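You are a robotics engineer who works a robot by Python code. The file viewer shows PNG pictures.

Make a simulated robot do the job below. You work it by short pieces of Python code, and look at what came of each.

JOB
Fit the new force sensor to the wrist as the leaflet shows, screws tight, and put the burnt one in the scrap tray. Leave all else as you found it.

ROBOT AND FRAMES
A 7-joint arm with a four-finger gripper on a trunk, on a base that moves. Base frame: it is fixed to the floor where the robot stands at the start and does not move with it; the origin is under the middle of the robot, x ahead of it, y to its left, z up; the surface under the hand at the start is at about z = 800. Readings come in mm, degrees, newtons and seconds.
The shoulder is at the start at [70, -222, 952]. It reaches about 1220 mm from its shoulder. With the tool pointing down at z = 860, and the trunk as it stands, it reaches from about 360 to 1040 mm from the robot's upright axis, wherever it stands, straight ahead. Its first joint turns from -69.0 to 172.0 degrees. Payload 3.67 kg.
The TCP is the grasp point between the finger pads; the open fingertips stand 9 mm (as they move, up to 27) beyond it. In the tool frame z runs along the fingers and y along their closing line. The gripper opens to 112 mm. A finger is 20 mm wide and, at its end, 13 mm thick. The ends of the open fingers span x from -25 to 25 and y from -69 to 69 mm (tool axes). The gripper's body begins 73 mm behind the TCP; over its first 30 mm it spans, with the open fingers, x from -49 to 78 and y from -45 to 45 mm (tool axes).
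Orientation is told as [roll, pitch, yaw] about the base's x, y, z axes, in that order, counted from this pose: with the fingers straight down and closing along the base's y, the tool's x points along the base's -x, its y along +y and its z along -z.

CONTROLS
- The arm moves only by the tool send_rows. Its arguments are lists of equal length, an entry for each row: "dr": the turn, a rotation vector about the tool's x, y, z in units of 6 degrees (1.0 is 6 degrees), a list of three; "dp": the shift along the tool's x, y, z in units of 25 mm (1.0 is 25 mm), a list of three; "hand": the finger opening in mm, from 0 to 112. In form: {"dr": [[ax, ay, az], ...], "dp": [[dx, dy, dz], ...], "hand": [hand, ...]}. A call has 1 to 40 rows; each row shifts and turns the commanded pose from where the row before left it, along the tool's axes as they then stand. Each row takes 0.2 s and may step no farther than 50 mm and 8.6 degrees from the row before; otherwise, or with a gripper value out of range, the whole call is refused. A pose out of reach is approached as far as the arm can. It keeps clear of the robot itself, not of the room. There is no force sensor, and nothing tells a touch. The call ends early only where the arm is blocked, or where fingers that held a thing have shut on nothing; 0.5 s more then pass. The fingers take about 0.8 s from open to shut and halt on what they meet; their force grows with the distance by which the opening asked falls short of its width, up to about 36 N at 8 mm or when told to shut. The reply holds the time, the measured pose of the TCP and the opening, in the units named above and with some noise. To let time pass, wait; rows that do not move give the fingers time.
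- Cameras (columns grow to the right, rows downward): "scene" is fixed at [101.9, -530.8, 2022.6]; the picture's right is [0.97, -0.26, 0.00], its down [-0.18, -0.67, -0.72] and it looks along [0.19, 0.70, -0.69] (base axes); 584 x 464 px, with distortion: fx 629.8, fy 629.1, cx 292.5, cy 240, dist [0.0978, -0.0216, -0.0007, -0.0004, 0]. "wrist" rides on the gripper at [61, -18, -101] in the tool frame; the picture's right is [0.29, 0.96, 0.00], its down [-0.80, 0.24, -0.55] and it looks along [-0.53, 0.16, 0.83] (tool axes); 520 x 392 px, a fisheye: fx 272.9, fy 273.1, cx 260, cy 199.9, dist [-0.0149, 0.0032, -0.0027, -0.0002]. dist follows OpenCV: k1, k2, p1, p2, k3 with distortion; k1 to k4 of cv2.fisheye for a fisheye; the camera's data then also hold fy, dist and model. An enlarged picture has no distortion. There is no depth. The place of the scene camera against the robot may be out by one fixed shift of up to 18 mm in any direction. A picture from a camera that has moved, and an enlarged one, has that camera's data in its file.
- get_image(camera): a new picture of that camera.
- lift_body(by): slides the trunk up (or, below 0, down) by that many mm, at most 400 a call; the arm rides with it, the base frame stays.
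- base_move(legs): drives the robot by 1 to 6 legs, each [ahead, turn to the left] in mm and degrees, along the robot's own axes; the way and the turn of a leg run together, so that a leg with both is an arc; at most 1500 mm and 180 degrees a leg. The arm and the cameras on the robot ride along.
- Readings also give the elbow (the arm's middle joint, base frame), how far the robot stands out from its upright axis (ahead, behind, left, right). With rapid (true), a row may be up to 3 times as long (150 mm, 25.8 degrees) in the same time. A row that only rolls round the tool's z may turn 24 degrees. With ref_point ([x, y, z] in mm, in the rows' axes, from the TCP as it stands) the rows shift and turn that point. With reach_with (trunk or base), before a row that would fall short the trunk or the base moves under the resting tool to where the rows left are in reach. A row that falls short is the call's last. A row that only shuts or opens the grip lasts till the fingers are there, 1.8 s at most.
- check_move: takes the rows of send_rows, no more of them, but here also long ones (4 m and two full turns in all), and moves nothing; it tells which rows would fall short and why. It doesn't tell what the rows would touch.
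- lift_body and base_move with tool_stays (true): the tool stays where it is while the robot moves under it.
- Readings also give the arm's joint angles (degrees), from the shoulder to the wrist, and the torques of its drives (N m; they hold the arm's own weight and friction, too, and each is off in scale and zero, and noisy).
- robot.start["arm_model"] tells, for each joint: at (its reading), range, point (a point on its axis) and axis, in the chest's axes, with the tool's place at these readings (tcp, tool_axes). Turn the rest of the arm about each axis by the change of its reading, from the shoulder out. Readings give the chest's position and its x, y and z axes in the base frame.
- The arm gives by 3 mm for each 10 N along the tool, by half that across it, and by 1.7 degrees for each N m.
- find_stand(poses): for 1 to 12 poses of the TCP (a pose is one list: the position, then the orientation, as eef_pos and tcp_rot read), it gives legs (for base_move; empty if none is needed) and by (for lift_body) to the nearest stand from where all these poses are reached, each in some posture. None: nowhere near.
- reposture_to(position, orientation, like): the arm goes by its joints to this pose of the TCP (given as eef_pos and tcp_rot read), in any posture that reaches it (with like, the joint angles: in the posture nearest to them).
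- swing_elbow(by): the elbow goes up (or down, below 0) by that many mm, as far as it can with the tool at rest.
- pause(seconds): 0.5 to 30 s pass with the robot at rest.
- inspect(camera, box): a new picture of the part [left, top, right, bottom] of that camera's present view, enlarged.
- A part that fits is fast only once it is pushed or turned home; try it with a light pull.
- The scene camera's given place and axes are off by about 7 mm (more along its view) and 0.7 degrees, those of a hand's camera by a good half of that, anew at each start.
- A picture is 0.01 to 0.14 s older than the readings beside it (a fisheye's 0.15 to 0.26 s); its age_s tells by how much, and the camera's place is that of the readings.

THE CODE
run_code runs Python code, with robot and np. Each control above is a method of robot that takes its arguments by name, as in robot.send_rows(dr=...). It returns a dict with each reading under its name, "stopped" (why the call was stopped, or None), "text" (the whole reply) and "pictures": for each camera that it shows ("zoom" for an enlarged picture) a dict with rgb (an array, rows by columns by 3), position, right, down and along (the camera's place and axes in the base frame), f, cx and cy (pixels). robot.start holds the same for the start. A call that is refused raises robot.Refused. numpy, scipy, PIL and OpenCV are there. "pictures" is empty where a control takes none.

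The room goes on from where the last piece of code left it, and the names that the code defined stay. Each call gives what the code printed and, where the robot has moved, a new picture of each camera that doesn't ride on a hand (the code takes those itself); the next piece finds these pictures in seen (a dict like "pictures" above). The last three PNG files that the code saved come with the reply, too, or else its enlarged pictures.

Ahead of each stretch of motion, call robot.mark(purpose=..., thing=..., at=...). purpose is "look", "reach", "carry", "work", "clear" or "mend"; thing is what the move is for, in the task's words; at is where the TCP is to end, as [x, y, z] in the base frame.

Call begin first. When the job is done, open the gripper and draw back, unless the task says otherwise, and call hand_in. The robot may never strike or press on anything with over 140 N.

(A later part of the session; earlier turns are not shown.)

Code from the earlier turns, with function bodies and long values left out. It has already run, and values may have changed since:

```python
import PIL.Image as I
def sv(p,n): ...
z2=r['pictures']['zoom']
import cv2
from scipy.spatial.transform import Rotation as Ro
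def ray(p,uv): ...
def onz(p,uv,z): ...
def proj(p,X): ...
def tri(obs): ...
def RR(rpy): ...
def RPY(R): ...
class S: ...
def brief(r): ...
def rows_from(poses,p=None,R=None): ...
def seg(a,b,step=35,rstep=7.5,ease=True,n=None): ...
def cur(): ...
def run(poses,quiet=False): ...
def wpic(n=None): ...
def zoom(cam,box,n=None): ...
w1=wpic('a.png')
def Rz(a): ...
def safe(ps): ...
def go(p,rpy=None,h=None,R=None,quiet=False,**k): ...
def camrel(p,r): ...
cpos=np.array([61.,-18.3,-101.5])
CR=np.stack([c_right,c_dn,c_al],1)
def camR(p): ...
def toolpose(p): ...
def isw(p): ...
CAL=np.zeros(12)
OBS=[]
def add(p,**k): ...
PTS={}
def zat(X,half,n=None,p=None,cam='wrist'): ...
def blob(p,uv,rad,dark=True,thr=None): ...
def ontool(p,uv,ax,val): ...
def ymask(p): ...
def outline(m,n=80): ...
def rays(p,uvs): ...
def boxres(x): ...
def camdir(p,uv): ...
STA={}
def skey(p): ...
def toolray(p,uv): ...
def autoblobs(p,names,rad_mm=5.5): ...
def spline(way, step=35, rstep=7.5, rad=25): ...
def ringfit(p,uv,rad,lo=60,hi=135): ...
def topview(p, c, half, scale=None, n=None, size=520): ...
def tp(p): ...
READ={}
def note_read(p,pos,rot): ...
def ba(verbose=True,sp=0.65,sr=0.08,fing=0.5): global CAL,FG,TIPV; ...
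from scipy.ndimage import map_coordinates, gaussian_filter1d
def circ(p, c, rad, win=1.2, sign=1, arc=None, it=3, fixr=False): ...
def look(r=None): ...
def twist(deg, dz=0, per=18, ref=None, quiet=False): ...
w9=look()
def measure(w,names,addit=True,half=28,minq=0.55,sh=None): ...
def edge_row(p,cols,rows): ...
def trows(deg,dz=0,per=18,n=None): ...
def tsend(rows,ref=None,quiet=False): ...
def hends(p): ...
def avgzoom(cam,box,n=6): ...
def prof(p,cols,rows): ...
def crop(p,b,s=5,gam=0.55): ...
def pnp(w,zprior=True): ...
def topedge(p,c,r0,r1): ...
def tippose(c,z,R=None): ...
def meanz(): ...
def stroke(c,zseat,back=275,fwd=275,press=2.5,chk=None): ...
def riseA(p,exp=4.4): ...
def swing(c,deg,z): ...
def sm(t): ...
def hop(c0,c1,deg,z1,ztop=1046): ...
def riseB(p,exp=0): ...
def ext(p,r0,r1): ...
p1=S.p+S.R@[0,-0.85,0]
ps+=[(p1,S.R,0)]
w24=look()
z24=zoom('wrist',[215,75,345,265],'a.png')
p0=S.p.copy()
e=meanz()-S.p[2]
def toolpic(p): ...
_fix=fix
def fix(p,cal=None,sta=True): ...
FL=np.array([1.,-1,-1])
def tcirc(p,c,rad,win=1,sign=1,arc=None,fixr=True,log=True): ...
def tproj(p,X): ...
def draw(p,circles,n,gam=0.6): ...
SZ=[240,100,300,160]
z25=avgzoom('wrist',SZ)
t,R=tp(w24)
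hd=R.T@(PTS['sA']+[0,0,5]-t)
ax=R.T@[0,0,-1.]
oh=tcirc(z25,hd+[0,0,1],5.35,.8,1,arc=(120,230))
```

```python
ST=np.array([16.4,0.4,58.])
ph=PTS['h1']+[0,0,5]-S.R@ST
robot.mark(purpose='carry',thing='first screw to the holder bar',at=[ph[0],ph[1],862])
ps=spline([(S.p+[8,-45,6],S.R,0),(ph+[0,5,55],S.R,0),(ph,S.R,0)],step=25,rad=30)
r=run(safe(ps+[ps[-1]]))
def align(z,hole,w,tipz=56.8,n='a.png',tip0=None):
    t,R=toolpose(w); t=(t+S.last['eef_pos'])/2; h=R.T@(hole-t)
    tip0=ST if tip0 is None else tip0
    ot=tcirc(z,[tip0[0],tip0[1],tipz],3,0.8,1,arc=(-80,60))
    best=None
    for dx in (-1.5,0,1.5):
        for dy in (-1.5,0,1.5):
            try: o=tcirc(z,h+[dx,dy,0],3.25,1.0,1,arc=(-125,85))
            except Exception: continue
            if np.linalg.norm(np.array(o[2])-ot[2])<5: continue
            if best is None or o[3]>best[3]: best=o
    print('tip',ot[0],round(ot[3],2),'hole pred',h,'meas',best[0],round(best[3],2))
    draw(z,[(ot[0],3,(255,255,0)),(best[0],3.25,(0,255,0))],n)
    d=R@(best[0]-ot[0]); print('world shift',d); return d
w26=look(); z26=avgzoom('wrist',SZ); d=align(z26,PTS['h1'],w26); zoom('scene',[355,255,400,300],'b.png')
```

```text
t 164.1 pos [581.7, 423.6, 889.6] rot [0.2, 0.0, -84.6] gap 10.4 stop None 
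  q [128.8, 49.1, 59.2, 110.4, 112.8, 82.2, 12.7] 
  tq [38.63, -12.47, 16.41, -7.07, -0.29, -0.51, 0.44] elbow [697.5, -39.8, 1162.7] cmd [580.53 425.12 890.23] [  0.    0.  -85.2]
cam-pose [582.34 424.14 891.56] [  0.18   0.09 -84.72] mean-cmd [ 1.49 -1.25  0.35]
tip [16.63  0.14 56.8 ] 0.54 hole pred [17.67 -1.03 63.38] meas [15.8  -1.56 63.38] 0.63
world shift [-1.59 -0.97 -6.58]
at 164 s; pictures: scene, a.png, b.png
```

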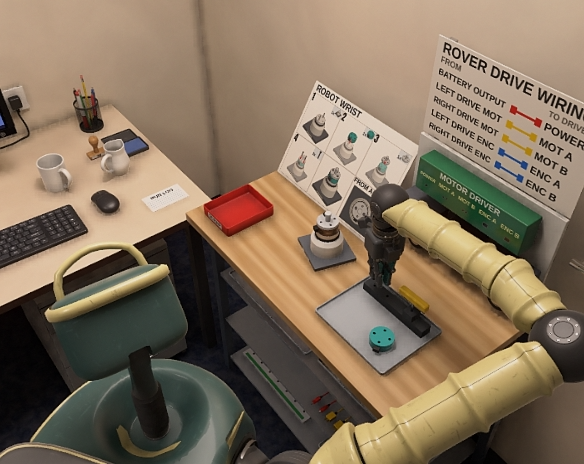

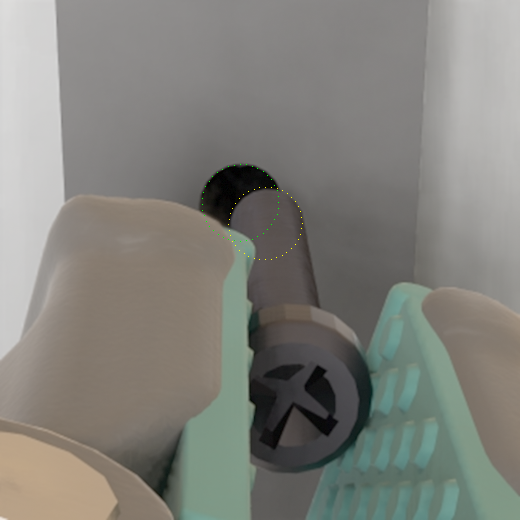

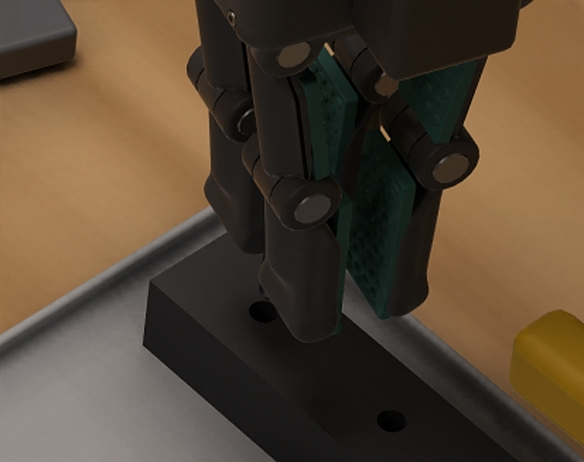

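```python
def barz(z,zg):
    g=np.asarray(z['rgb'],float).mean(2); out=[]
    Lp=[];Rp=[]
    for row in (20,60,100,140,170):
        d=gaussian_filter1d(g[row-3:row+3].mean(0),1.5,order=1); Lp.append(ontool(z,(20+d[20:150].argmin(),row),2,zg)); Rp.append(ontool(z,(380+d[380:510].argmax(),row),2,zg))
    Lp=np.array(Lp);Rp=np.array(Rp); u=Lp[-1]-Lp[0]+Rp[-1]-Rp[0]; u/=np.linalg.norm(u); wd=abs(np.cross(u,Rp.mean(0)-Lp.mean(0))[2])
    cz=(cpos+CAL[:3])[2]; return wd,(zg-cz)*30/wd+cz
print(barz(z26,63.38))
p0=S.p+S.R@[-0.6,-1.9,0]
r=run([(p0+[0,0,-2],S.R,0),(p0+[0,0,-3.7],S.R,0),(p0+[0,0,-3.7],S.R,0)])
w27=look(); z27=avgzoom('wrist',SZ); print(barz(z27,60)); d=align(z27,PTS['h1'],w27)
```

```text
(np.float64(29.899807905280422), np.float64(63.92880103745364))
t 165.1 pos [580.5, 423.9, 887.9] rot [0.2, 0.0, -84.6] gap 10.4 stop None 
  q [128.6, 49.1, 59.0, 110.7, 112.6, 81.9, 13.0] 
  tq [38.04, -13.18, 16.58, -7.56, -0.33, -0.59, 0.47] elbow [698.2, -38.1, 1162.0] cmd [578.69 424.36 886.53] [  0.    0.  -85.2]
cam-pose [581.05 424.09 886.59] [  0.22  -0.02 -84.6 ] mean-cmd [ 2.09 -0.36  0.72]
(np.float64(29.91260008114577), np.float64(60.46865148275441))
tip [17.48  0.32 56.8 ] 0.72 hole pred [17.56  0.2  60.01] meas [18.89 -1.58 60.01] 0.49
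world shift [-2.01  1.22 -3.22]
at 165 s; pictures: scene, a.png
```

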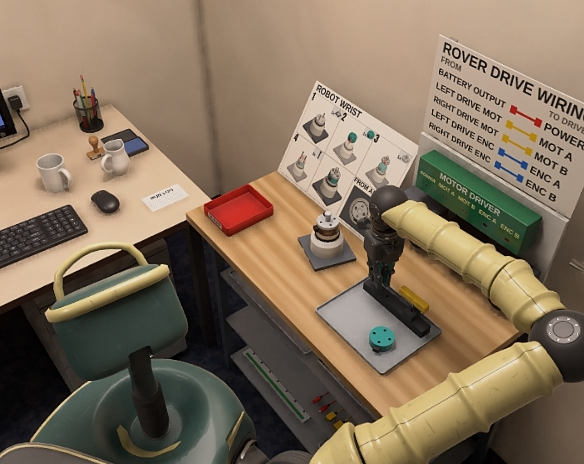

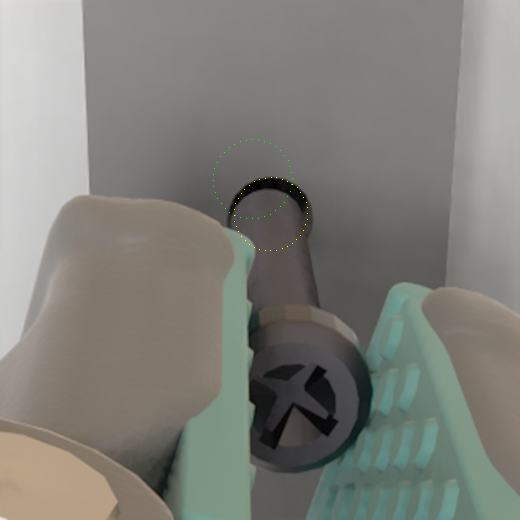

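```python
o=tcirc(z27,ontool(z27,(270.5,217),2,60.4),3.25,0.5,1,arc=(-95,95),fixr=False); print(o)
dd=o[0]-[16.4,0.35,60.4]; print(dd)
p0=S.p+S.R@(dd*0.8)
r=run([(p0+[0,0,-1.5],S.R,0),(p0+[0,0,-4],S.R,0),(p0+[0,0,-7],S.R,0)]); e=meanz()-S.p[2]; print(e)
z28=avgzoom('wrist',SZ); print(barz(z28,54)); draw(z28,[(hd,4.34,(255,0,0))],'a.png')
```

```text
(array([15.96,  0.9 , 60.4 ]), np.float64(3.5332173222882983), (np.float64(269.67170335555755), np.float64(220.21649384113903)), 0.9285714285714286)
[-0.44  0.55  0.  ]
t 166.2 pos [580.9, 423.8, 881.1] rot [0.2, 0.0, -84.6] gap 10.4 stop None 
  q [128.3, 49.2, 58.7, 110.9, 112.1, 81.3, 13.1] 
  tq [38.69, -13.78, 16.5, -6.95, -0.3, -0.43, 0.5] elbow [696.1, -42.3, 1159.2] cmd [579.16 424.04 879.53] [  0.    0.  -85.2]
0.704772607798759
(np.float64(30.169667790839085), np.float64(53.13171059182332))
at 166 s; pictures: scene, a.png
```

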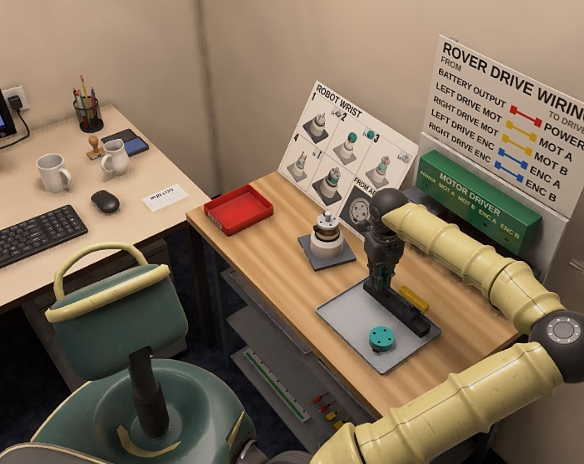

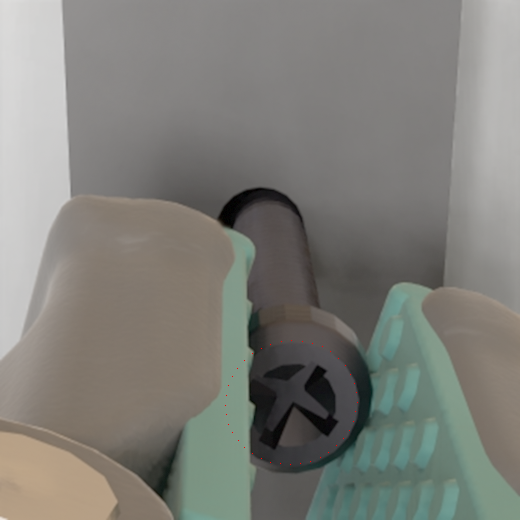

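```python
p1=S.p+S.R@[0.3,-0.4,0]+[0,0,-18.5]
r=run(seg(cur(),(p1,S.R,0),step=7)); e=meanz()-S.p[2]; print(e)
z29=avgzoom('wrist',SZ,2); sv(z29,'c.png'); HOME_A=cur()
robot.mark(purpose='clear',thing='first screw',at=[S.p[0],S.p[1],900])
run([(S.p,S.R,20)],quiet=True)
RB=RR([0,0,94.3]); pB=PTS['sB']-RB@[16.3,0.45,0]
robot.mark(purpose='reach',thing='second screw',at=[pB[0],pB[1],939])
ps=spline([(S.p+[0,0,30],S.R,20),(S.p+[-12,25,95],RR([0,0,-65]),22),([520,580,990],RR([0,0,40]),22),([pB[0],pB[1],985],RR([0,0,88]),22),([pB[0],pB[1],966],RB,22)],step=28,rstep=8.5,rad=15)
r=run(safe(ps+[ps[-1]]))
w30=look(); z30=zoom('wrist',[205,45,345,185],'a.png'); measure(w30,['f1','f2']); zoom('scene',[355,260,415,310],'b.png')
```

```text
t 167.2 pos [580.2, 424.5, 861.9] rot [0.2, 0.0, -84.6] gap 10.4 stop None 
  q [127.2, 49.1, 58.0, 111.6, 111.0, 79.9, 13.6] 
  tq [39.1, -12.53, 16.37, -6.26, -0.4, -0.55, 0.52] elbow [702.0, -34.3, 1154.7] cmd [578.73 424.31 861.03] [  0.    0.  -85.2]
0.5236875160396721
t 174.0 pos [506.0, 651.4, 966.7] rot [-0.1, 0.2, 94.6] gap 20.4 stop None 
  q [111.3, 25.4, 83.9, 80.6, 108.4, 96.4, -164.3] 
  tq [53.06, -1.81, 17.75, -5.59, -0.25, -0.5, 0.56] elbow [636.7, 194.5, 1124.0] cmd [505.91 652.15 966.  ] [ 0.   0.  94.3]
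cam-pose [504.89 650.29 966.53] [-0.1   0.13 94.67] mean-cmd [-0.47 -1.31  0.61]
f1 [ 0.57 -0.9   0.  ] 3.22 1.0 True
f2 [-0.35 -0.3   0.  ] 3.23 1.0 True
at 174 s; pictures: scene, c.png, a.png, b.png
```

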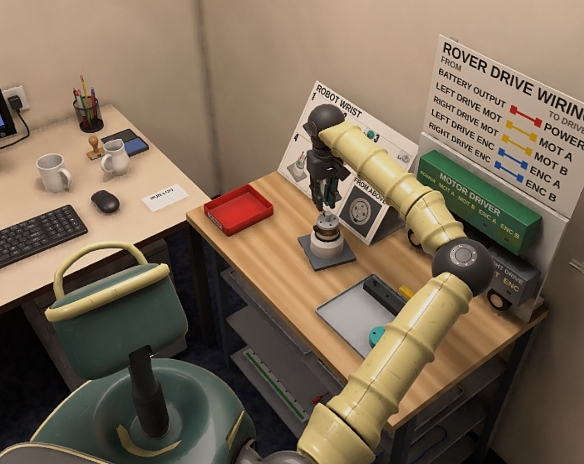

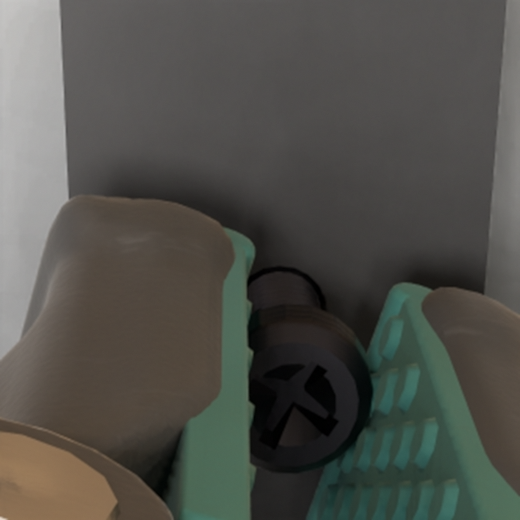

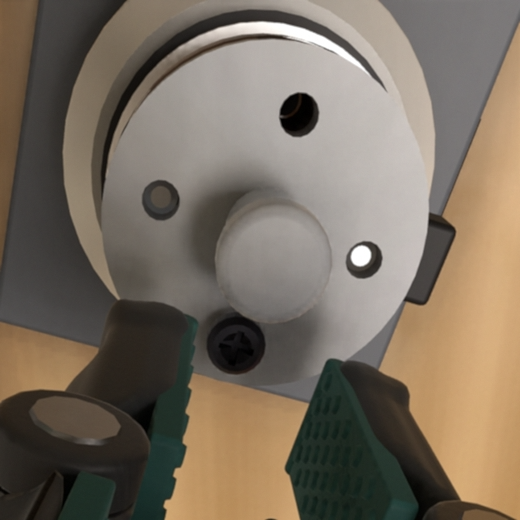

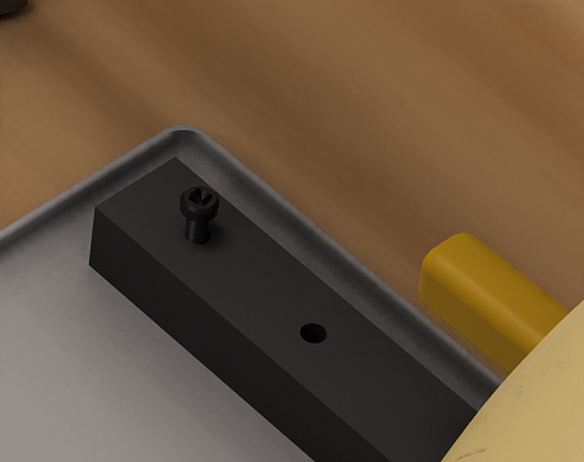

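```python
OBS[:]=[o for o in OBS if skey(o[0])!=skey(w30)]
import time
w=wpic(); print(w['position'],w30['position'],w['age_s']); measure(w,['f1','f2'],addit=False)
time.sleep(0.5)
w=wpic(); print(w['position'],w['age_s']); measure(w,['f1','f2'],addit=False)
```

```text
[ 527.9  591.2 1068.2] [ 527.9  591.2 1068.2] 0.217
f1 [ 0.57 -0.9   0.  ] 3.23 1.0 True
f2 [-0.35 -0.3   0.  ] 3.22 1.0 True
[ 527.9  591.2 1068.2] 0.217
f1 [ 0.57 -0.9   0.  ] 3.23 1.0 True
f2 [-0.35 -0.3   0.  ] 3.22 1.0 True
at 174 s; pictures: 440_zoom.png, 442_zoom.png, 443_zoom.png
```

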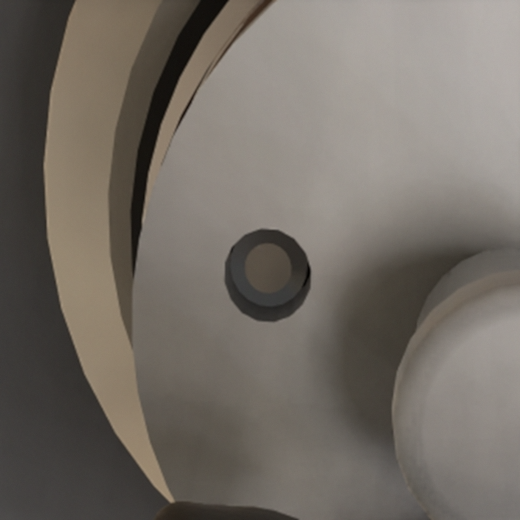

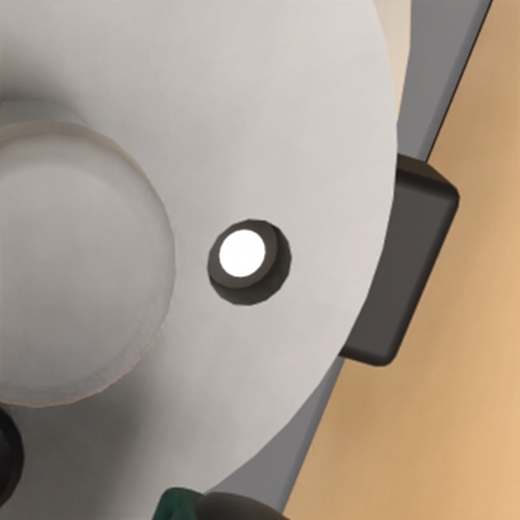

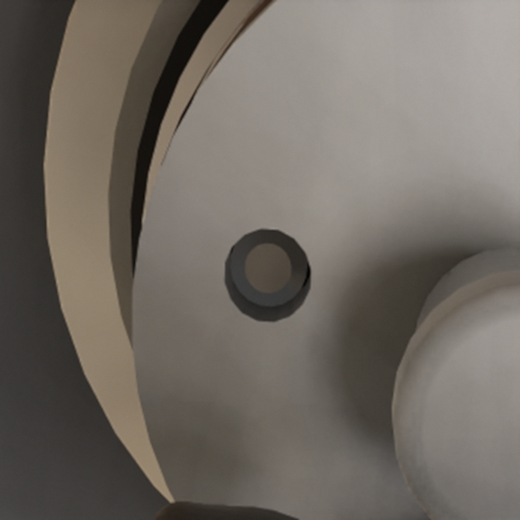

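```python
def settle():
    r0=S.last; w_=wpic(); t0,R0_=toolpose(w_)
    r=robot.pause(seconds=0.5); S.last=r; w=wpic()
    note_read(w,r['eef_pos'],r['tcp_rot']); note_read(w,r0['eef_pos'],r0['tcp_rot']); note_read(w,t0,RPY(R0_))
    STA[skey(w)]=np.sum(READ[skey(w)],0)/(1+len(READ[skey(w)]))
    t,R=tp(w); print('pose',t,RPY(R),'-cmd',t-S.p,'spread',np.std([t0,toolpose(w)[0],r['eef_pos'],r0['eef_pos']],0)); return w
w30=settle(); z30=zoom('wrist',[205,45,345,185],'a.png'); measure(w30,['f1','f2'])
ba(['f1','f2'])
t,R=tp(w30)
zz=avgzoom('wrist',[240,50,325,145],4)
oB=circ(zz,PTS['sB']*[1,1,0]+[0,0,919.3],5.35,1,1); oK=circ(zz,[508.8,617.1,935],8.9,1,0)
for o in (oB,oK): print(o[0],o[1],o[3],'tool',R.T@(o[0]-t))
```

```text
pose [505.35 650.78 966.88] [-0.1   0.15 94.58] -cmd [-0.56 -1.38  0.88] spread [0.56 0.58 0.27]
f1 [-1.09 -0.08  0.  ] 3.29 1.0 True
f2 [-1.18 -0.08  0.  ] 3.29 1.0 True
cost 77.9 n 64 cal [ 0.96 -2.76  0.95  0.22  0.15  0.05  5.28  2.82 -8.35 -0.36 -0.16  0.12] 
 sd [0.44 0.33 1.48 0.13 0.1  0.09 5.18 4.24 5.69 0.22 0.19 0.15] fing [ 24.75   5.3   23.8   24.8  -19.64] tip [-2.46  0.11 97.59] [0.46 0.45 1.55] [0.16 0.24]
sta [ 486.3  639.2 1041.6] [ 0.1   1.46 -0.06  0.   -0.01 -0.05] prior [-0.29  1.03 -0.03]
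sta [ 527.6  590.9 1068.7] [ 1.12  0.7  -0.18 -0.07 -0.01  0.03] prior [ 0.64  0.66 -0.2 ]
f1 [489.05 615.36 911.43] sd [0.23 0.21 1.51] res [0.09 0.29 0.12 0.04 0.02 0.01 0.01]
f2 [526.91 618.66 911.46] sd [0.2  0.2  1.52] res [0.06 0.26 0.13 0.07 0.03 0.05 0.04 0.01 0.04]
[506.19 635.86 919.3 ] 5.358749816497495 0.9120879120879121 tool [14.81  0.92 47.63]
[507.78 617.27 935.  ] 8.957465694156733 0.669088319088319 tool [33.51  0.79 31.98]
at 175 s; pictures: scene, a.png
```

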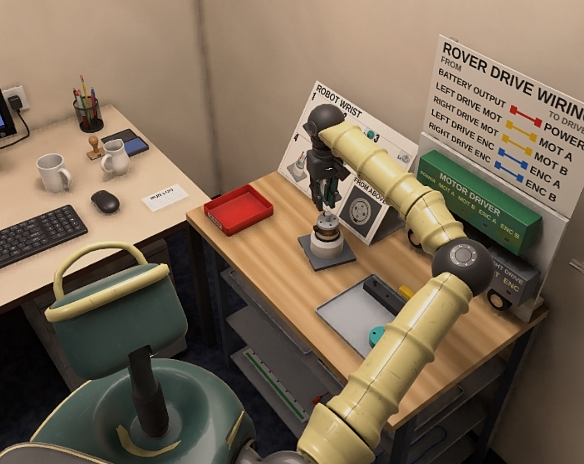

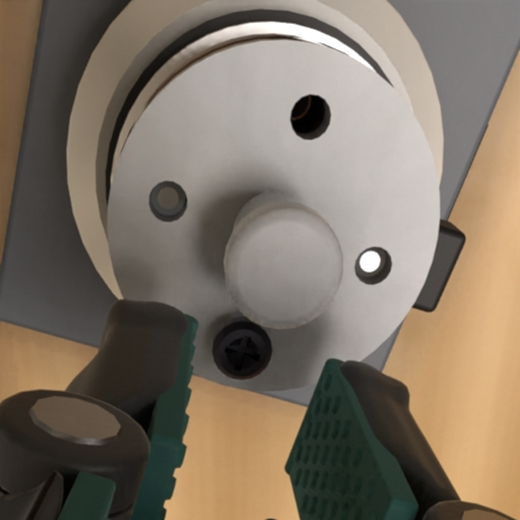

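```python
oh=tcirc(z25,hd+[0,0,1],5.35,.8,1,arc=(120,230)); ot=tcirc(z25,[16.4,0.35,56.8],3,1.2,1,arc=(-80,60)); print(oh[0],ot[0])
HD=oh[0].copy()
b=R.T@(oB[0]-t)
p1=S.p+S.R@[b[0]-HD[0],b[1]-HD[1],0]; p1[2]=939.0
ps=seg(cur(),(p1,S.R,17),step=12); ps+=[(p1,S.R,0)]
r=run(ps); PICK_B=cur(); z31=zoom('wrist',SZ,'b.png')
robot.mark(purpose='carry',thing='second screw to the holder bar',at=[604,415,861])
p0=S.p.copy()
r=run([(p0+[0,0,2],S.R,0),(p0+[0,0,5],S.R,0)]); e=meanz()-S.p[2]; print(e)
if e>-1.6 and r['finger_gap']>9:
    r=run(seg(cur(),(p0+[0,0,62],S.R,0),step=14))
w32=look(); z32=avgzoom('wrist',SZ,4)
oh=tcirc(z32,HD,5.35,1.2,1,arc=(120,230)); ot=tcirc(z32,[oh[0][0],oh[0][1],56.8],3,1.2,1,arc=(-80,60)); print(oh,ot)
draw(z32,[(oh[0],5.35,(255,0,0)),(ot[0],3,(255,255,0))],'a.png')
```

```text
[16.27  0.47 21.  ] [16.37  0.17 56.8 ]
t 175.9 pos [506.4, 652.9, 939.7] rot [-0.1, 0.2, 94.5] gap 10.9 stop None 
  q [110.0, 25.8, 83.1, 81.9, 107.4, 94.5, -163.6] 
  tq [51.54, -2.32, 17.02, -5.5, -0.34, -0.45, 0.47] elbow [640.0, 193.8, 1112.7] cmd [505.36 653.58 939.  ] [ 0.   0.  94.3]
t 176.6 pos [504.2, 652.9, 944.9] rot [-0.1, 0.1, 94.5] gap 10.9 stop None 
  q [110.2, 25.7, 83.2, 81.6, 107.6, 94.8, -163.7] 
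  tq [52.0, -2.33, 16.98, -5.49, -0.33, -0.39, 0.52] elbow [639.8, 194.8, 1115.4] cmd [505.36 653.58 944.  ] [ 0.   0.  94.3]
0.6022850748959172
t 178.2 pos [504.7, 653.5, 1001.6] rot [-0.1, 0.2, 94.5] gap 10.9 stop None 
  q [113.2, 24.4, 84.5, 78.2, 109.8, 98.5, -165.1] 
  tq [53.0, -2.39, 17.38, -5.47, -0.19, -0.37, 0.55] elbow [625.6, 194.7, 1139.7] cmd [ 505.36  653.58 1001.  ] [ 0.   0.  94.3]
cam-pose [ 504.33  652.73 1001.33] [-0.15  0.11 94.43] mean-cmd [-0.85 -0.46  0.47]
(array([15.64,  0.46, 21.  ]), np.float64(5.35), (np.float64(287.85757056743995), np.float64(406.5551134309624)), 0.6142857142857143) (array([15.69,  0.43, 56.8 ]), np.float64(3.0), (np.float64(267.2532604517514), np.float64(235.3244010408289)), 1.0)
at 178 s; pictures: scene, b.png, a.png
```

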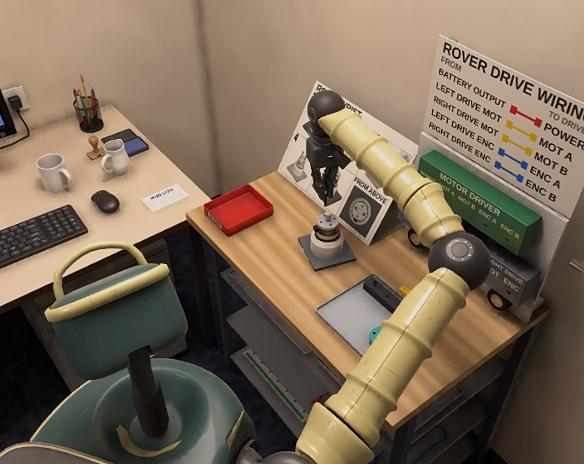

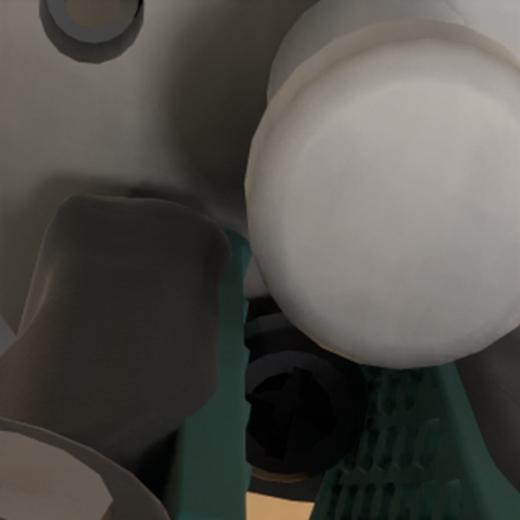

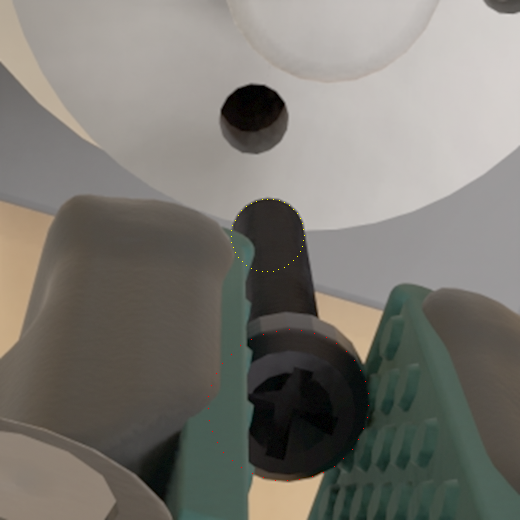

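```python
ST=np.array([15.7,0.43,58.]); RH2=RR([0,0,64.5])
ph=PTS['h2']+[0,0,4]-RH2@ST
ps=spline([(S.p+[15,-60,10],RR([0,0,87]),0),(ph+[-3,8,75],RH2,0),(ph,RH2,0)],step=25,rad=30)
r=run(safe(ps))
w33=settle(); z33=avgzoom('wrist',SZ)
t,R=tp(w33); h=R.T@(PTS['h2']-t); print(h)
draw(z33,[(ot[0],3,(255,255,0)),(h,3.5,(0,255,0))],'a.png'); zoom('scene',[355,250,425,315],'b.png')
```

```text
t 182.1 pos [604.3, 414.0, 889.6] rot [-0.1, 0.1, 64.8] gap 10.9 stop None 
  q [113.7, 54.6, 78.5, 109.6, 105.3, 93.2, -135.7] 
  tq [39.18, -9.81, 17.94, -4.54, -0.33, -0.46, 0.47] elbow [726.9, -49.8, 1076.6] cmd [603.79 413.9  889.34] [ 0.   0.  64.5]
pose [604.49 413.84 890.3 ] [-0.17  0.06 64.8 ] -cmd [ 0.69 -0.06  0.97] spread [0.15 0.22 0.65]
[15.87  1.35 62.98]
at 183 s; pictures: scene, a.png, b.png
```

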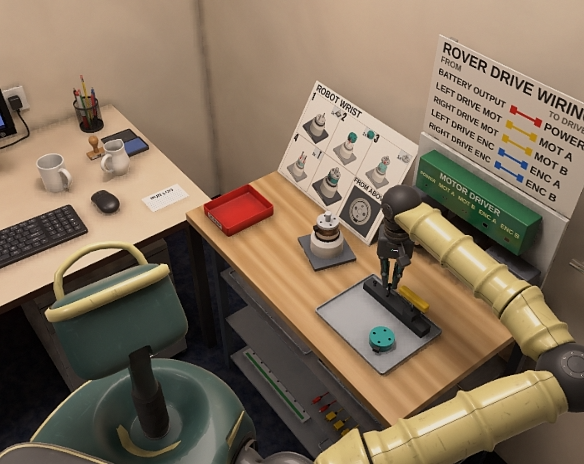

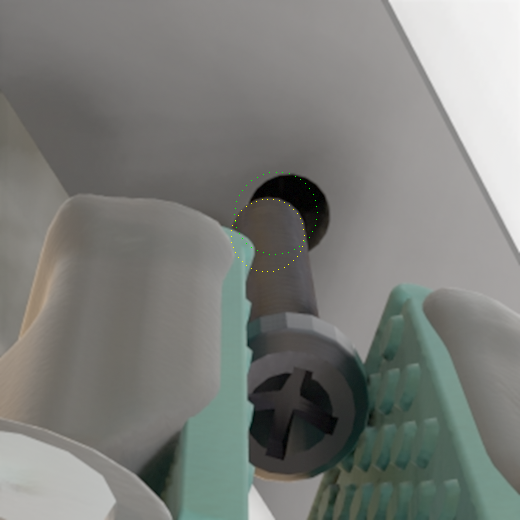

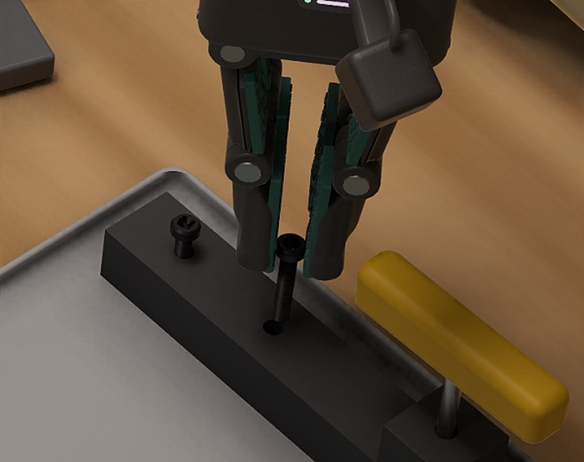

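```python
o=tcirc(z33,ontool(z33,(288,214),2,63.0),3.5,0.6,1,arc=(-50,120),fixr=False); print(o); add(z33,h2=o[2])
dd=o[0]-ST; dd[2]=0; print(dd)
p0=S.p+S.R@dd
r=run([(p0+[0,0,-1],S.R,0),(p0+[0,0,-2.5],S.R,0),(p0+[0,0,-4],S.R,0),(p0+[0,0,-6],S.R,0),(p0+[0,0,-9],S.R,0)]); e=meanz()-S.p[2]; print(e)
z34=avgzoom('wrist',SZ,3); oh2=tcirc(z34,oh[0],5.35,1,1,arc=(120,230)); print(oh2[0]-oh[0]); draw(z34,[(oh[0],5.35,(255,0,0))],'a.png'); zoom('scene',[370,275,410,310],'b.png')
```

```text
(array([15.89,  2.4 , 63.  ]), np.float64(3.5146372296205994), (np.float64(287.20227053740456), np.float64(216.41547938874226)), 1.0)
[0.19 1.97 0.  ]
t 183.8 pos [603.7, 413.9, 879.1] rot [-0.1, 0.1, 64.8] gap 10.9 stop None 
  q [113.2, 54.6, 78.0, 110.0, 104.8, 92.4, -135.4] 
  tq [39.33, -9.07, 17.88, -4.48, -0.31, -0.54, 0.46] elbow [727.7, -49.8, 1075.6] cmd [601.93 414.57 880.34] [ 0.   0.  64.5]
-0.5646872581631897
[0.53 0.44 0.  ]
at 184 s; pictures: scene, a.png, b.png
```

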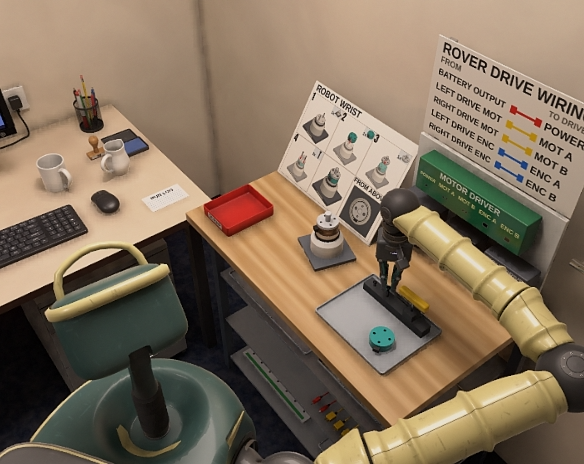

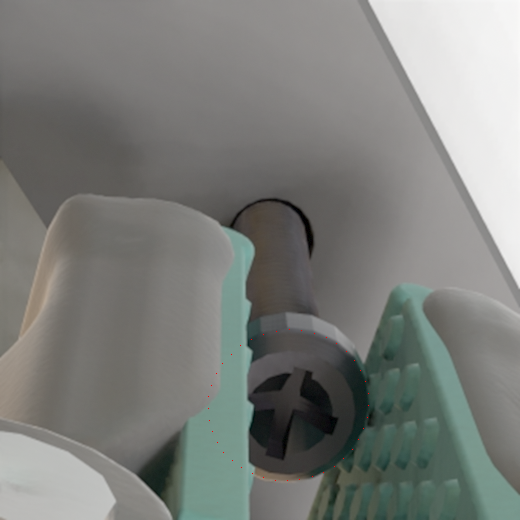

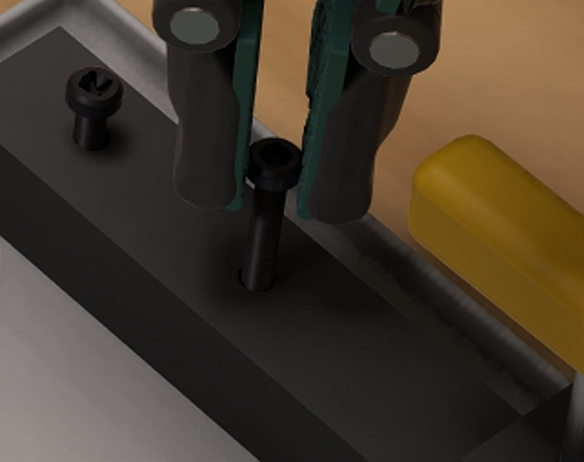

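```python
p1=S.p+S.R@[0,0.15,0]; p1[2]=861.0
r=run(seg(cur(),(p1,S.R,0),step=7)); print(meanz()-S.p[2]); HOME_B=cur(); z35=avgzoom('wrist',SZ,2)
robot.mark(purpose='clear',thing='second screw',at=[S.p[0],S.p[1],930])
run([(S.p,S.R,18)],quiet=True)
cF=(PTS['f1']+PTS['f2'])/2; yawF=np.degrees(np.arctan2(*(PTS['f2']-PTS['f1'])[[1,0]])); print(cF,yawF,[PTS[n] for n in ('n1','n2','n3','n4')])
RF=RR([0,0,yawF-0.4])
robot.mark(purpose='reach',thing='flange',at=[cF[0],cF[1],946])
ps=spline([(S.p+[0,0,85],S.R,18),([cF[0]+8,cF[1]-30,995],RR([0,0,10]),30),([cF[0],cF[1],970],RF,32)],step=28,rad=20)
r=run(safe(ps))
w36=settle(); measure(w36,['f1','f2']); z36=avgzoom('wrist',[205,75,345,215],3); sv(z36,'a.png'); zoom('scene',[355,260,415,310],'b.png')
t,R=tp(w36); print(R.T@(cF-t)); print(tcirc(z36,R.T@(cF-t),29,1.5,0,arc=(-50,60),fixr=True))
```

```text
t 185.1 pos [602.7, 416.0, 861.7] rot [-0.1, 0.1, 64.8] gap 10.9 stop None 
  q [112.2, 54.8, 77.2, 110.6, 103.6, 91.0, -135.2] 
  tq [38.98, -9.24, 17.29, -3.84, -0.2, -0.48, 0.51] elbow [728.5, -48.7, 1069.2] cmd [601.8  414.64 861.  ] [ 0.   0.  64.5]
0.27316151816989986
[507.98 617.01 911.45] 4.980470828759797 [array([526.18, 302.41, 825.57]), array([552.87, 303.72, 825.62]), array([554.15, 277.03, 825.5 ]), array([527.51, 275.71, 825.51])]
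t 189.1 pos [508.3, 617.0, 969.3] rot [-0.3, 0.0, 5.1] gap 32.5 stop None 
  q [117.7, 28.2, 75.8, 86.0, 114.2, 91.7, -74.9] 
  tq [49.82, -3.32, 16.86, -7.5, -0.29, -0.4, 0.5] elbow [640.6, 152.7, 1166.5] cmd [507.98 617.01 970.  ] [0.   0.   4.58]
pose [508.06 616.43 969.81] [-0.15 -0.08  5.12] -cmd [ 0.08 -0.58 -0.19] spread [0.28 0.44 0.44]
f1 [0.7 0.4 0. ] 3.28 1.0 True
f2 [-0.59  1.73  0.  ] 3.23 0.42 False
[ 0.11  0.74 58.36]
(array([ 0.99,  0.26, 58.36]), np.float64(29.0), (np.float64(214.1847486721302), np.float64(285.02971541330214)), 0.506938775510204)
at 190 s; pictures: scene, a.png, b.png
```

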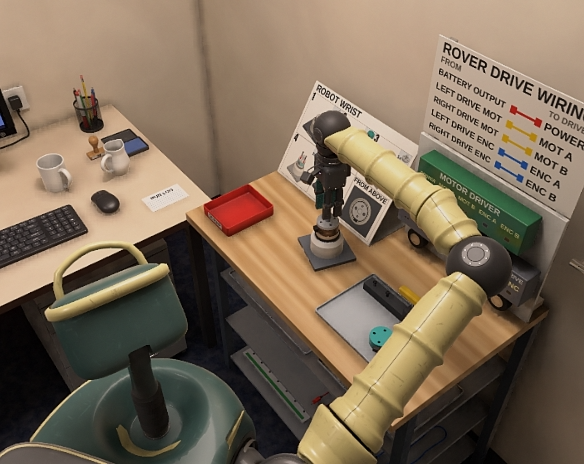

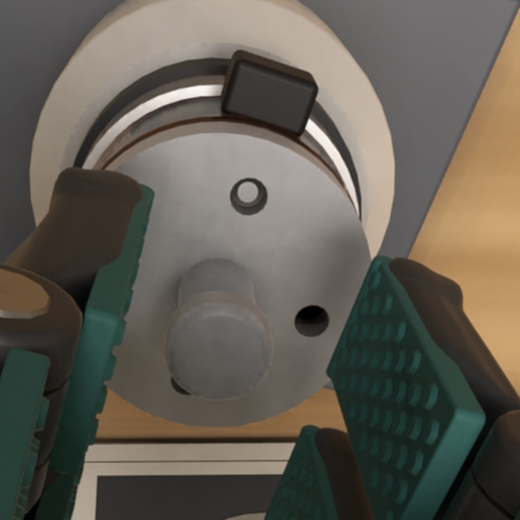

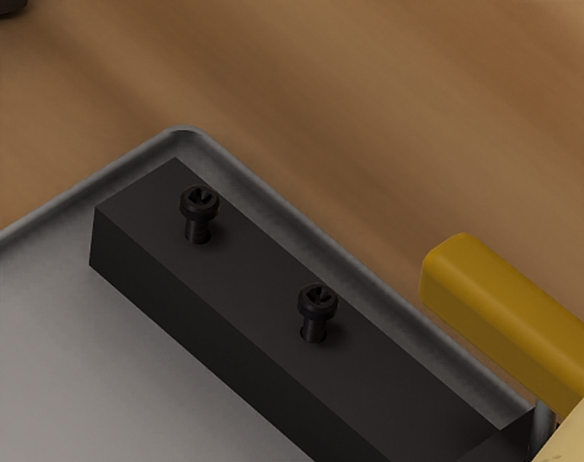

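```python
a=tcirc(z36,ontool(z36,(249,196),2,58.36),3.28,.8,1); b=tcirc(z36,ontool(z36,(312,321),2,58.36),3.28,.8,1); print(a[0],a[3],b[0],b[3])
c=(a[0]+b[0])/2-[9.5,9.5,0]; print(c)
p1=S.p+S.R@[c[0],c[1]-0.4,0]; p1[2]=945.5
ps=seg(cur(),(p1,S.R,26),step=12)+[(p1,S.R,0)]
r=run(ps); w37=settle(); PICK_F=cur(); FZ=[215,75,345,215]; z37=avgzoom('wrist',FZ,3); sv(z37,'b.png')
robot.mark(purpose='carry',thing='flange to the grey tray',at=[508,394,846])
p0=S.p.copy()
r=run([(p0+[0,0,2],S.R,0),(p0+[0,0,5],S.R,0)]); e=meanz()-S.p[2]; print(e)
if e>-2 and r['finger_gap']>9:
    r=run(seg(cur(),(p0+[0,0,25],S.R,0),step=8))
w38=settle(); z38=avgzoom('wrist',FZ,3); sv(z38,'a.png'); zoom('scene',[305,195,355,245],'c.png')
```

```text
[18.39  1.11 58.36] 0.8131868131868132 [-0.71 20.12 58.36] 0.571358024691358
[-0.66  1.12 58.36]
t 191.0 pos [509.7, 617.1, 946.6] rot [0.1, -0.1, 5.1] gap 13.9 stop None 
  q [116.5, 28.8, 75.1, 87.3, 113.0, 89.7, -74.5] 
  tq [49.63, -3.09, 16.56, -7.04, -0.33, -0.21, 0.51] elbow [647.5, 156.5, 1153.9] cmd [508.58 617.77 945.5 ] [0.   0.   4.58]
pose [508.88 616.2  946.48] [ 0.09 -0.07  5.12] -cmd [ 0.3  -1.57  0.98] spread [0.82 0.9  0.12]
t 192.2 pos [508.8, 617.3, 949.9] rot [0.0, 0.0, 5.1] gap 13.9 stop None 
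  q [116.7, 28.6, 75.2, 87.1, 113.2, 90.0, -74.6] 
  tq [50.42, -3.42, 17.35, -7.75, -0.2, -0.35, 0.51] elbow [643.9, 157.1, 1157.4] cmd [508.58 617.77 950.5 ] [0.   0.   4.58]
-1.1949727901189817
t 193.3 pos [507.0, 617.8, 970.2] rot [0.0, 0.0, 5.1] gap 13.9 stop None 
  q [117.8, 28.3, 75.7, 86.1, 114.1, 91.3, -75.0] 
  tq [49.41, -4.0, 17.32, -7.71, -0.24, -0.43, 0.45] elbow [643.1, 156.9, 1166.4] cmd [508.58 617.77 970.5 ] [0.   0.   4.58]
pose [507.7  616.63 969.47] [-0.   -0.02  5.1 ] -cmd [-0.88 -1.14 -1.03] spread [0.61 1.17 0.63]
at 194 s; pictures: scene, b.png, a.png, c.png
```

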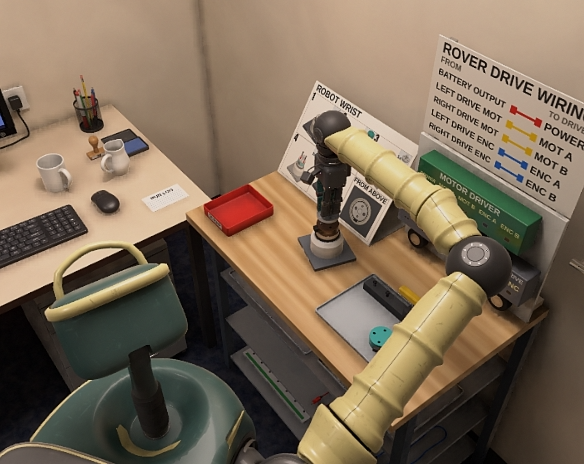

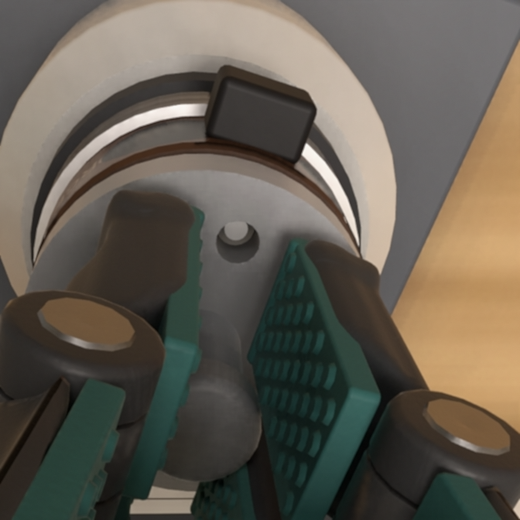

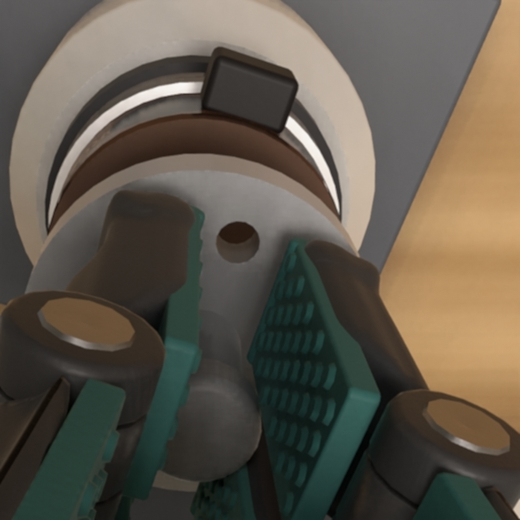

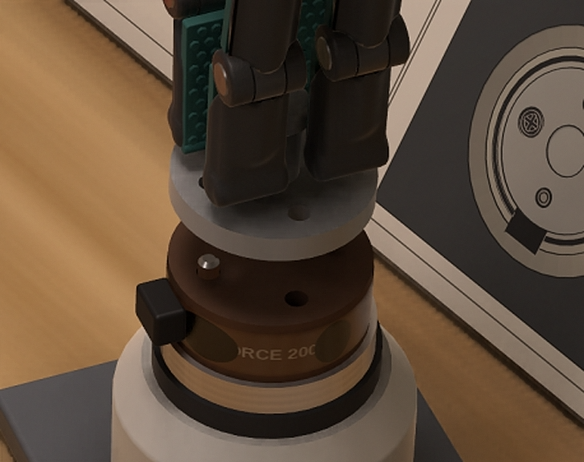

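```python
ps=spline([(S.p+[0,-70,8],S.R,0),([508,410,930],S.R,0),([508,394,870],S.R,0),([508,394,850],S.R,0)],step=25,rad=30)
ps+=[(np.array([508,394,847.]),S.R,0),(np.array([508,394,845.3]),S.R,0)]
r=run(safe(ps)); print(meanz()-S.p[2]); HOME_F=cur(); z39=avgzoom('wrist',FZ,2)
robot.mark(purpose='clear',thing='flange',at=[508,394,900])
run([(S.p,S.R,32)],quiet=True)
robot.mark(purpose='reach',thing='burnt force sensor',at=[cF[0],cF[1],909])
pS=np.array([508.4,617.6,945])
ps=spline([(S.p+[0,0,45],S.R,34),([508,480,965],S.R,70),([508.4,617.6,972],S.R,76),(pS,S.R,76)],step=28,rad=20)
r=run(safe(ps))
w40=settle(); z40=avgzoom('wrist',[200,75,350,225],3); sv(z40,'a.png'); zoom('scene',[320,270,410,360],'b.png')
```

```text
t 197.4 pos [509.6, 393.9, 847.7] rot [0.0, -0.1, 5.0] gap 13.9 stop None 
  q [118.3, 52.2, 70.4, 121.0, 106.2, 84.3, -64.9] 
  tq [37.08, -9.97, 16.12, -4.49, -0.27, -0.4, 0.44] elbow [721.0, -38.5, 1107.7] cmd [508.  394.  845.3] [0.   0.   4.58]
1.2349775241445968
t 201.4 pos [507.5, 617.1, 944.0] rot [0.0, -0.1, 5.0] gap 76.4 stop None 
  q [116.5, 28.8, 75.1, 87.5, 112.9, 89.7, -74.2] 
  tq [50.07, -2.81, 17.1, -7.26, -0.28, -0.53, 0.53] elbow [643.9, 155.4, 1156.9] cmd [508.4 617.6 945. ] [0.   0.   4.58]
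pose [508.35 616.02 943.71] [ 0.   -0.09  4.96] -cmd [-0.05 -1.58 -1.29] spread [0.76 1.03 0.52]
at 202 s; pictures: scene, a.png, b.png
```

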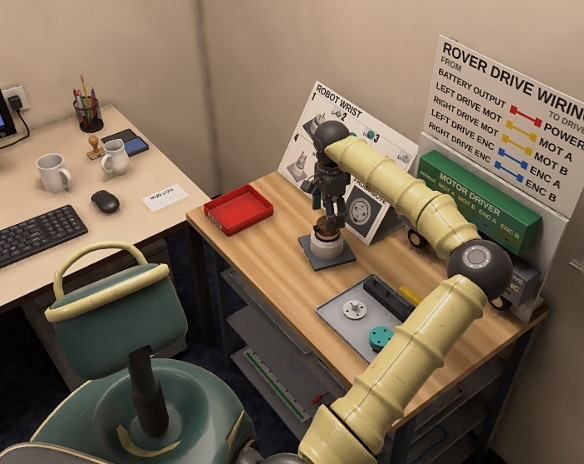

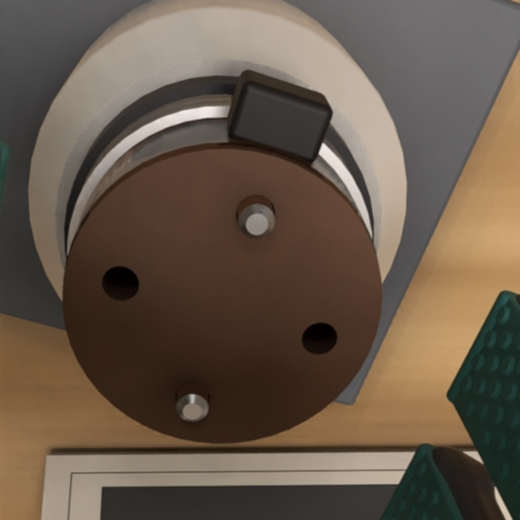

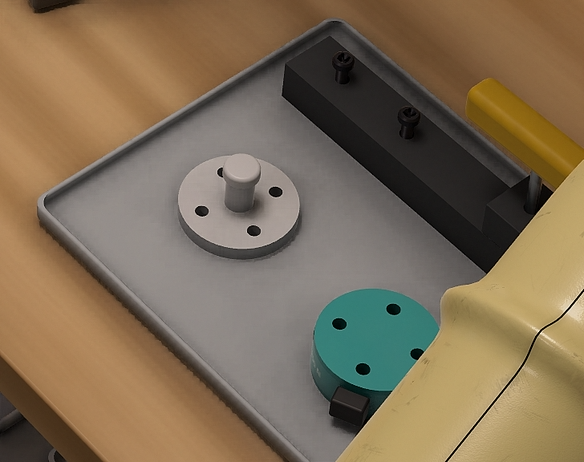

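```python
t,R=tp(w40); zt=t[2]-903.45
a=tcirc(z40,ontool(z40,(121,284),2,zt),3.28,.8,1); b=tcirc(z40,ontool(z40,(319,339),2,zt),3.28,.8,1); print(a[0],a[3],b[0],b[3],np.linalg.norm(a[0]-b[0]))
q1=tcirc(z40,ontool(z40,(256.5,224),2,zt-5),1.9,.5,-1,fixr=False); q2=tcirc(z40,ontool(z40,(193,411),2,zt-5),1.9,.5,-1,fixr=False); print(q1[:2],q2[:2],np.linalg.norm(q1[0]-q2[0]))
c=(a[0]+b[0])/2; print(c,(q1[0]+q2[0])/2,'yaw',np.degrees(np.arctan2(*(q1[0]-q2[0])[[1,0]])))
p1=S.p+S.R@[c[0],c[1]-0.4,0]; p1[2]=908.0
ps=seg(cur(),(p1,S.R,68),step=14)+[(p1,S.R,40)]
r=run(safe(ps)); w41=settle(); PICK_S=cur(); GZ=[180,90,360,270]; z41=avgzoom('wrist',GZ,3); sv(z41,'b.png'); z41s=zoom('scene',[305,200,355,250])
robot.mark(purpose='carry',thing='burnt force sensor to the scrap tray',at=[315,850,835])
p0=S.p.copy()
r=run([(p0+[0,0,2],S.R,40),(p0+[0,0,5],S.R,40)]); e=meanz()-S.p[2]; print(e)
if e>-2.5 and r['finger_gap']>50:
    r=run(seg(cur(),(p0+[0,0,42],S.R,40),step=9))
w42=look(); z42=avgzoom('wrist',GZ,3); sv(z42,'a.png'); z42s=zoom('scene',[305,200,355,250],'c.png')
```

```text
[  0.25 -17.82  40.26] 0.6593406593406593 [ 0.22 20.09 40.26] 0.5934065934065934 37.90564725392181
(array([19.1 ,  1.13, 35.26]), np.float64(1.8504649349800073)) (array([-18.64,   1.09,  35.26]), np.float64(1.8532636122416786)) 37.73647963740609
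[ 0.24  1.14 40.26] [ 0.23  1.11 35.26] yaw 0.06271950620976845
t 203.7 pos [508.3, 616.2, 908.8] rot [-0.1, -0.2, 4.8] gap 56.7 stop None 
  q [114.7, 29.1, 74.0, 89.0, 111.4, 87.3, -73.5] 
  tq [48.67, -3.59, 16.48, -6.59, -0.28, -0.45, 0.43] elbow [649.0, 158.3, 1137.9] cmd [508.11 618.32 908.  ] [0.   0.   4.58]
pose [507.83 616.82 907.5 ] [-0.04 -0.11  4.85] -cmd [-0.28 -1.5  -0.5 ] spread [0.47 0.62 1.3 ]
t 205.0 pos [508.8, 618.1, 913.0] rot [0.0, -0.2, 4.8] gap 56.7 stop None 
  q [115.0, 29.0, 74.1, 88.8, 111.6, 87.5, -73.6] 
  tq [50.68, -3.67, 18.07, -7.81, -0.26, -0.41, 0.48] elbow [650.0, 158.6, 1142.6] cmd [508.11 618.32 913.  ] [0.   0.   4.58]
0.0608060471661247
t 206.7 pos [507.9, 618.4, 950.4] rot [0.0, -0.2, 4.8] gap 56.7 stop None 
  q [116.9, 28.5, 75.1, 87.0, 113.4, 90.0, -74.4] 
  tq [50.13, -3.27, 17.15, -7.58, -0.2, -0.39, 0.49] elbow [644.8, 156.6, 1158.1] cmd [508.11 618.32 950.  ] [0.   0.   4.58]
cam-pose [508.03 615.97 949.86] [ 0.03 -0.05  5.06] mean-cmd [-0.14 -1.13  0.13]
at 207 s; pictures: scene, b.png, a.png, c.png
```

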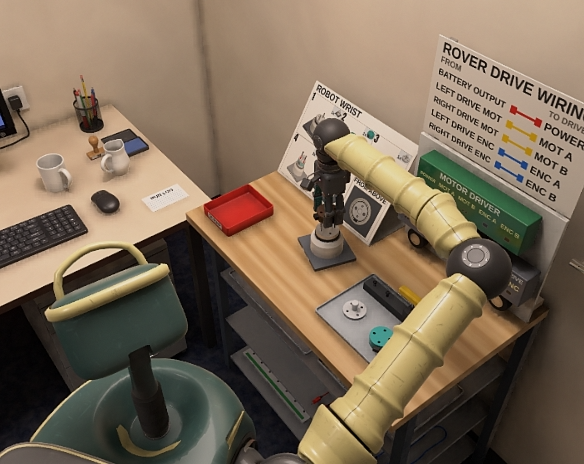

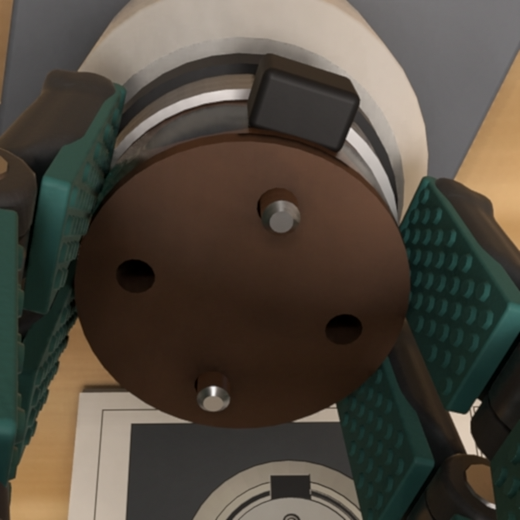

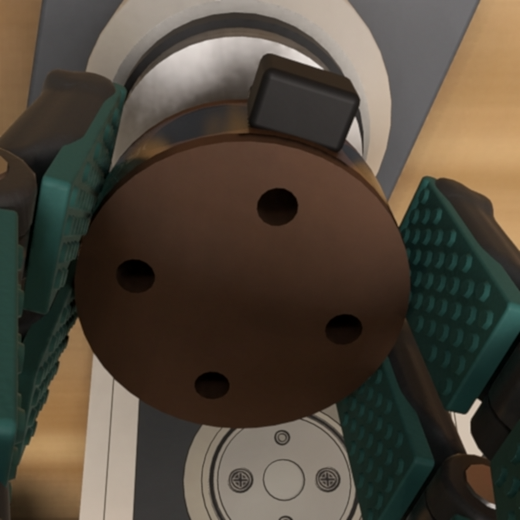

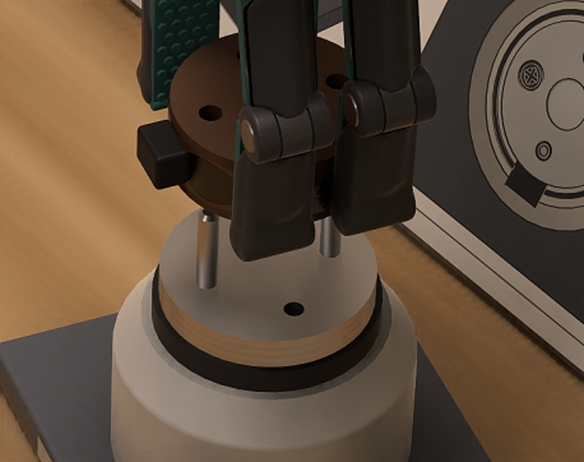

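```python
zr=zoom('scene',[195,172,283,243],'a.png')
for uv in [(58,78),(107,127),(160,32)]: print(onz(fix(z2),uv,830))
for uv in [(482,82),(472,183)]: print(onz(fix(w1),uv,830))
sv(w9,'b.png')
```

```text
[214.38 856.01 830.  ]
[258.23 747.21 830.  ]
[362.42 913.13 830.  ]
[270.9  715.77 830.  ]
[401.43 799.56 830.  ]
at 207 s; pictures: a.png, b.png
```

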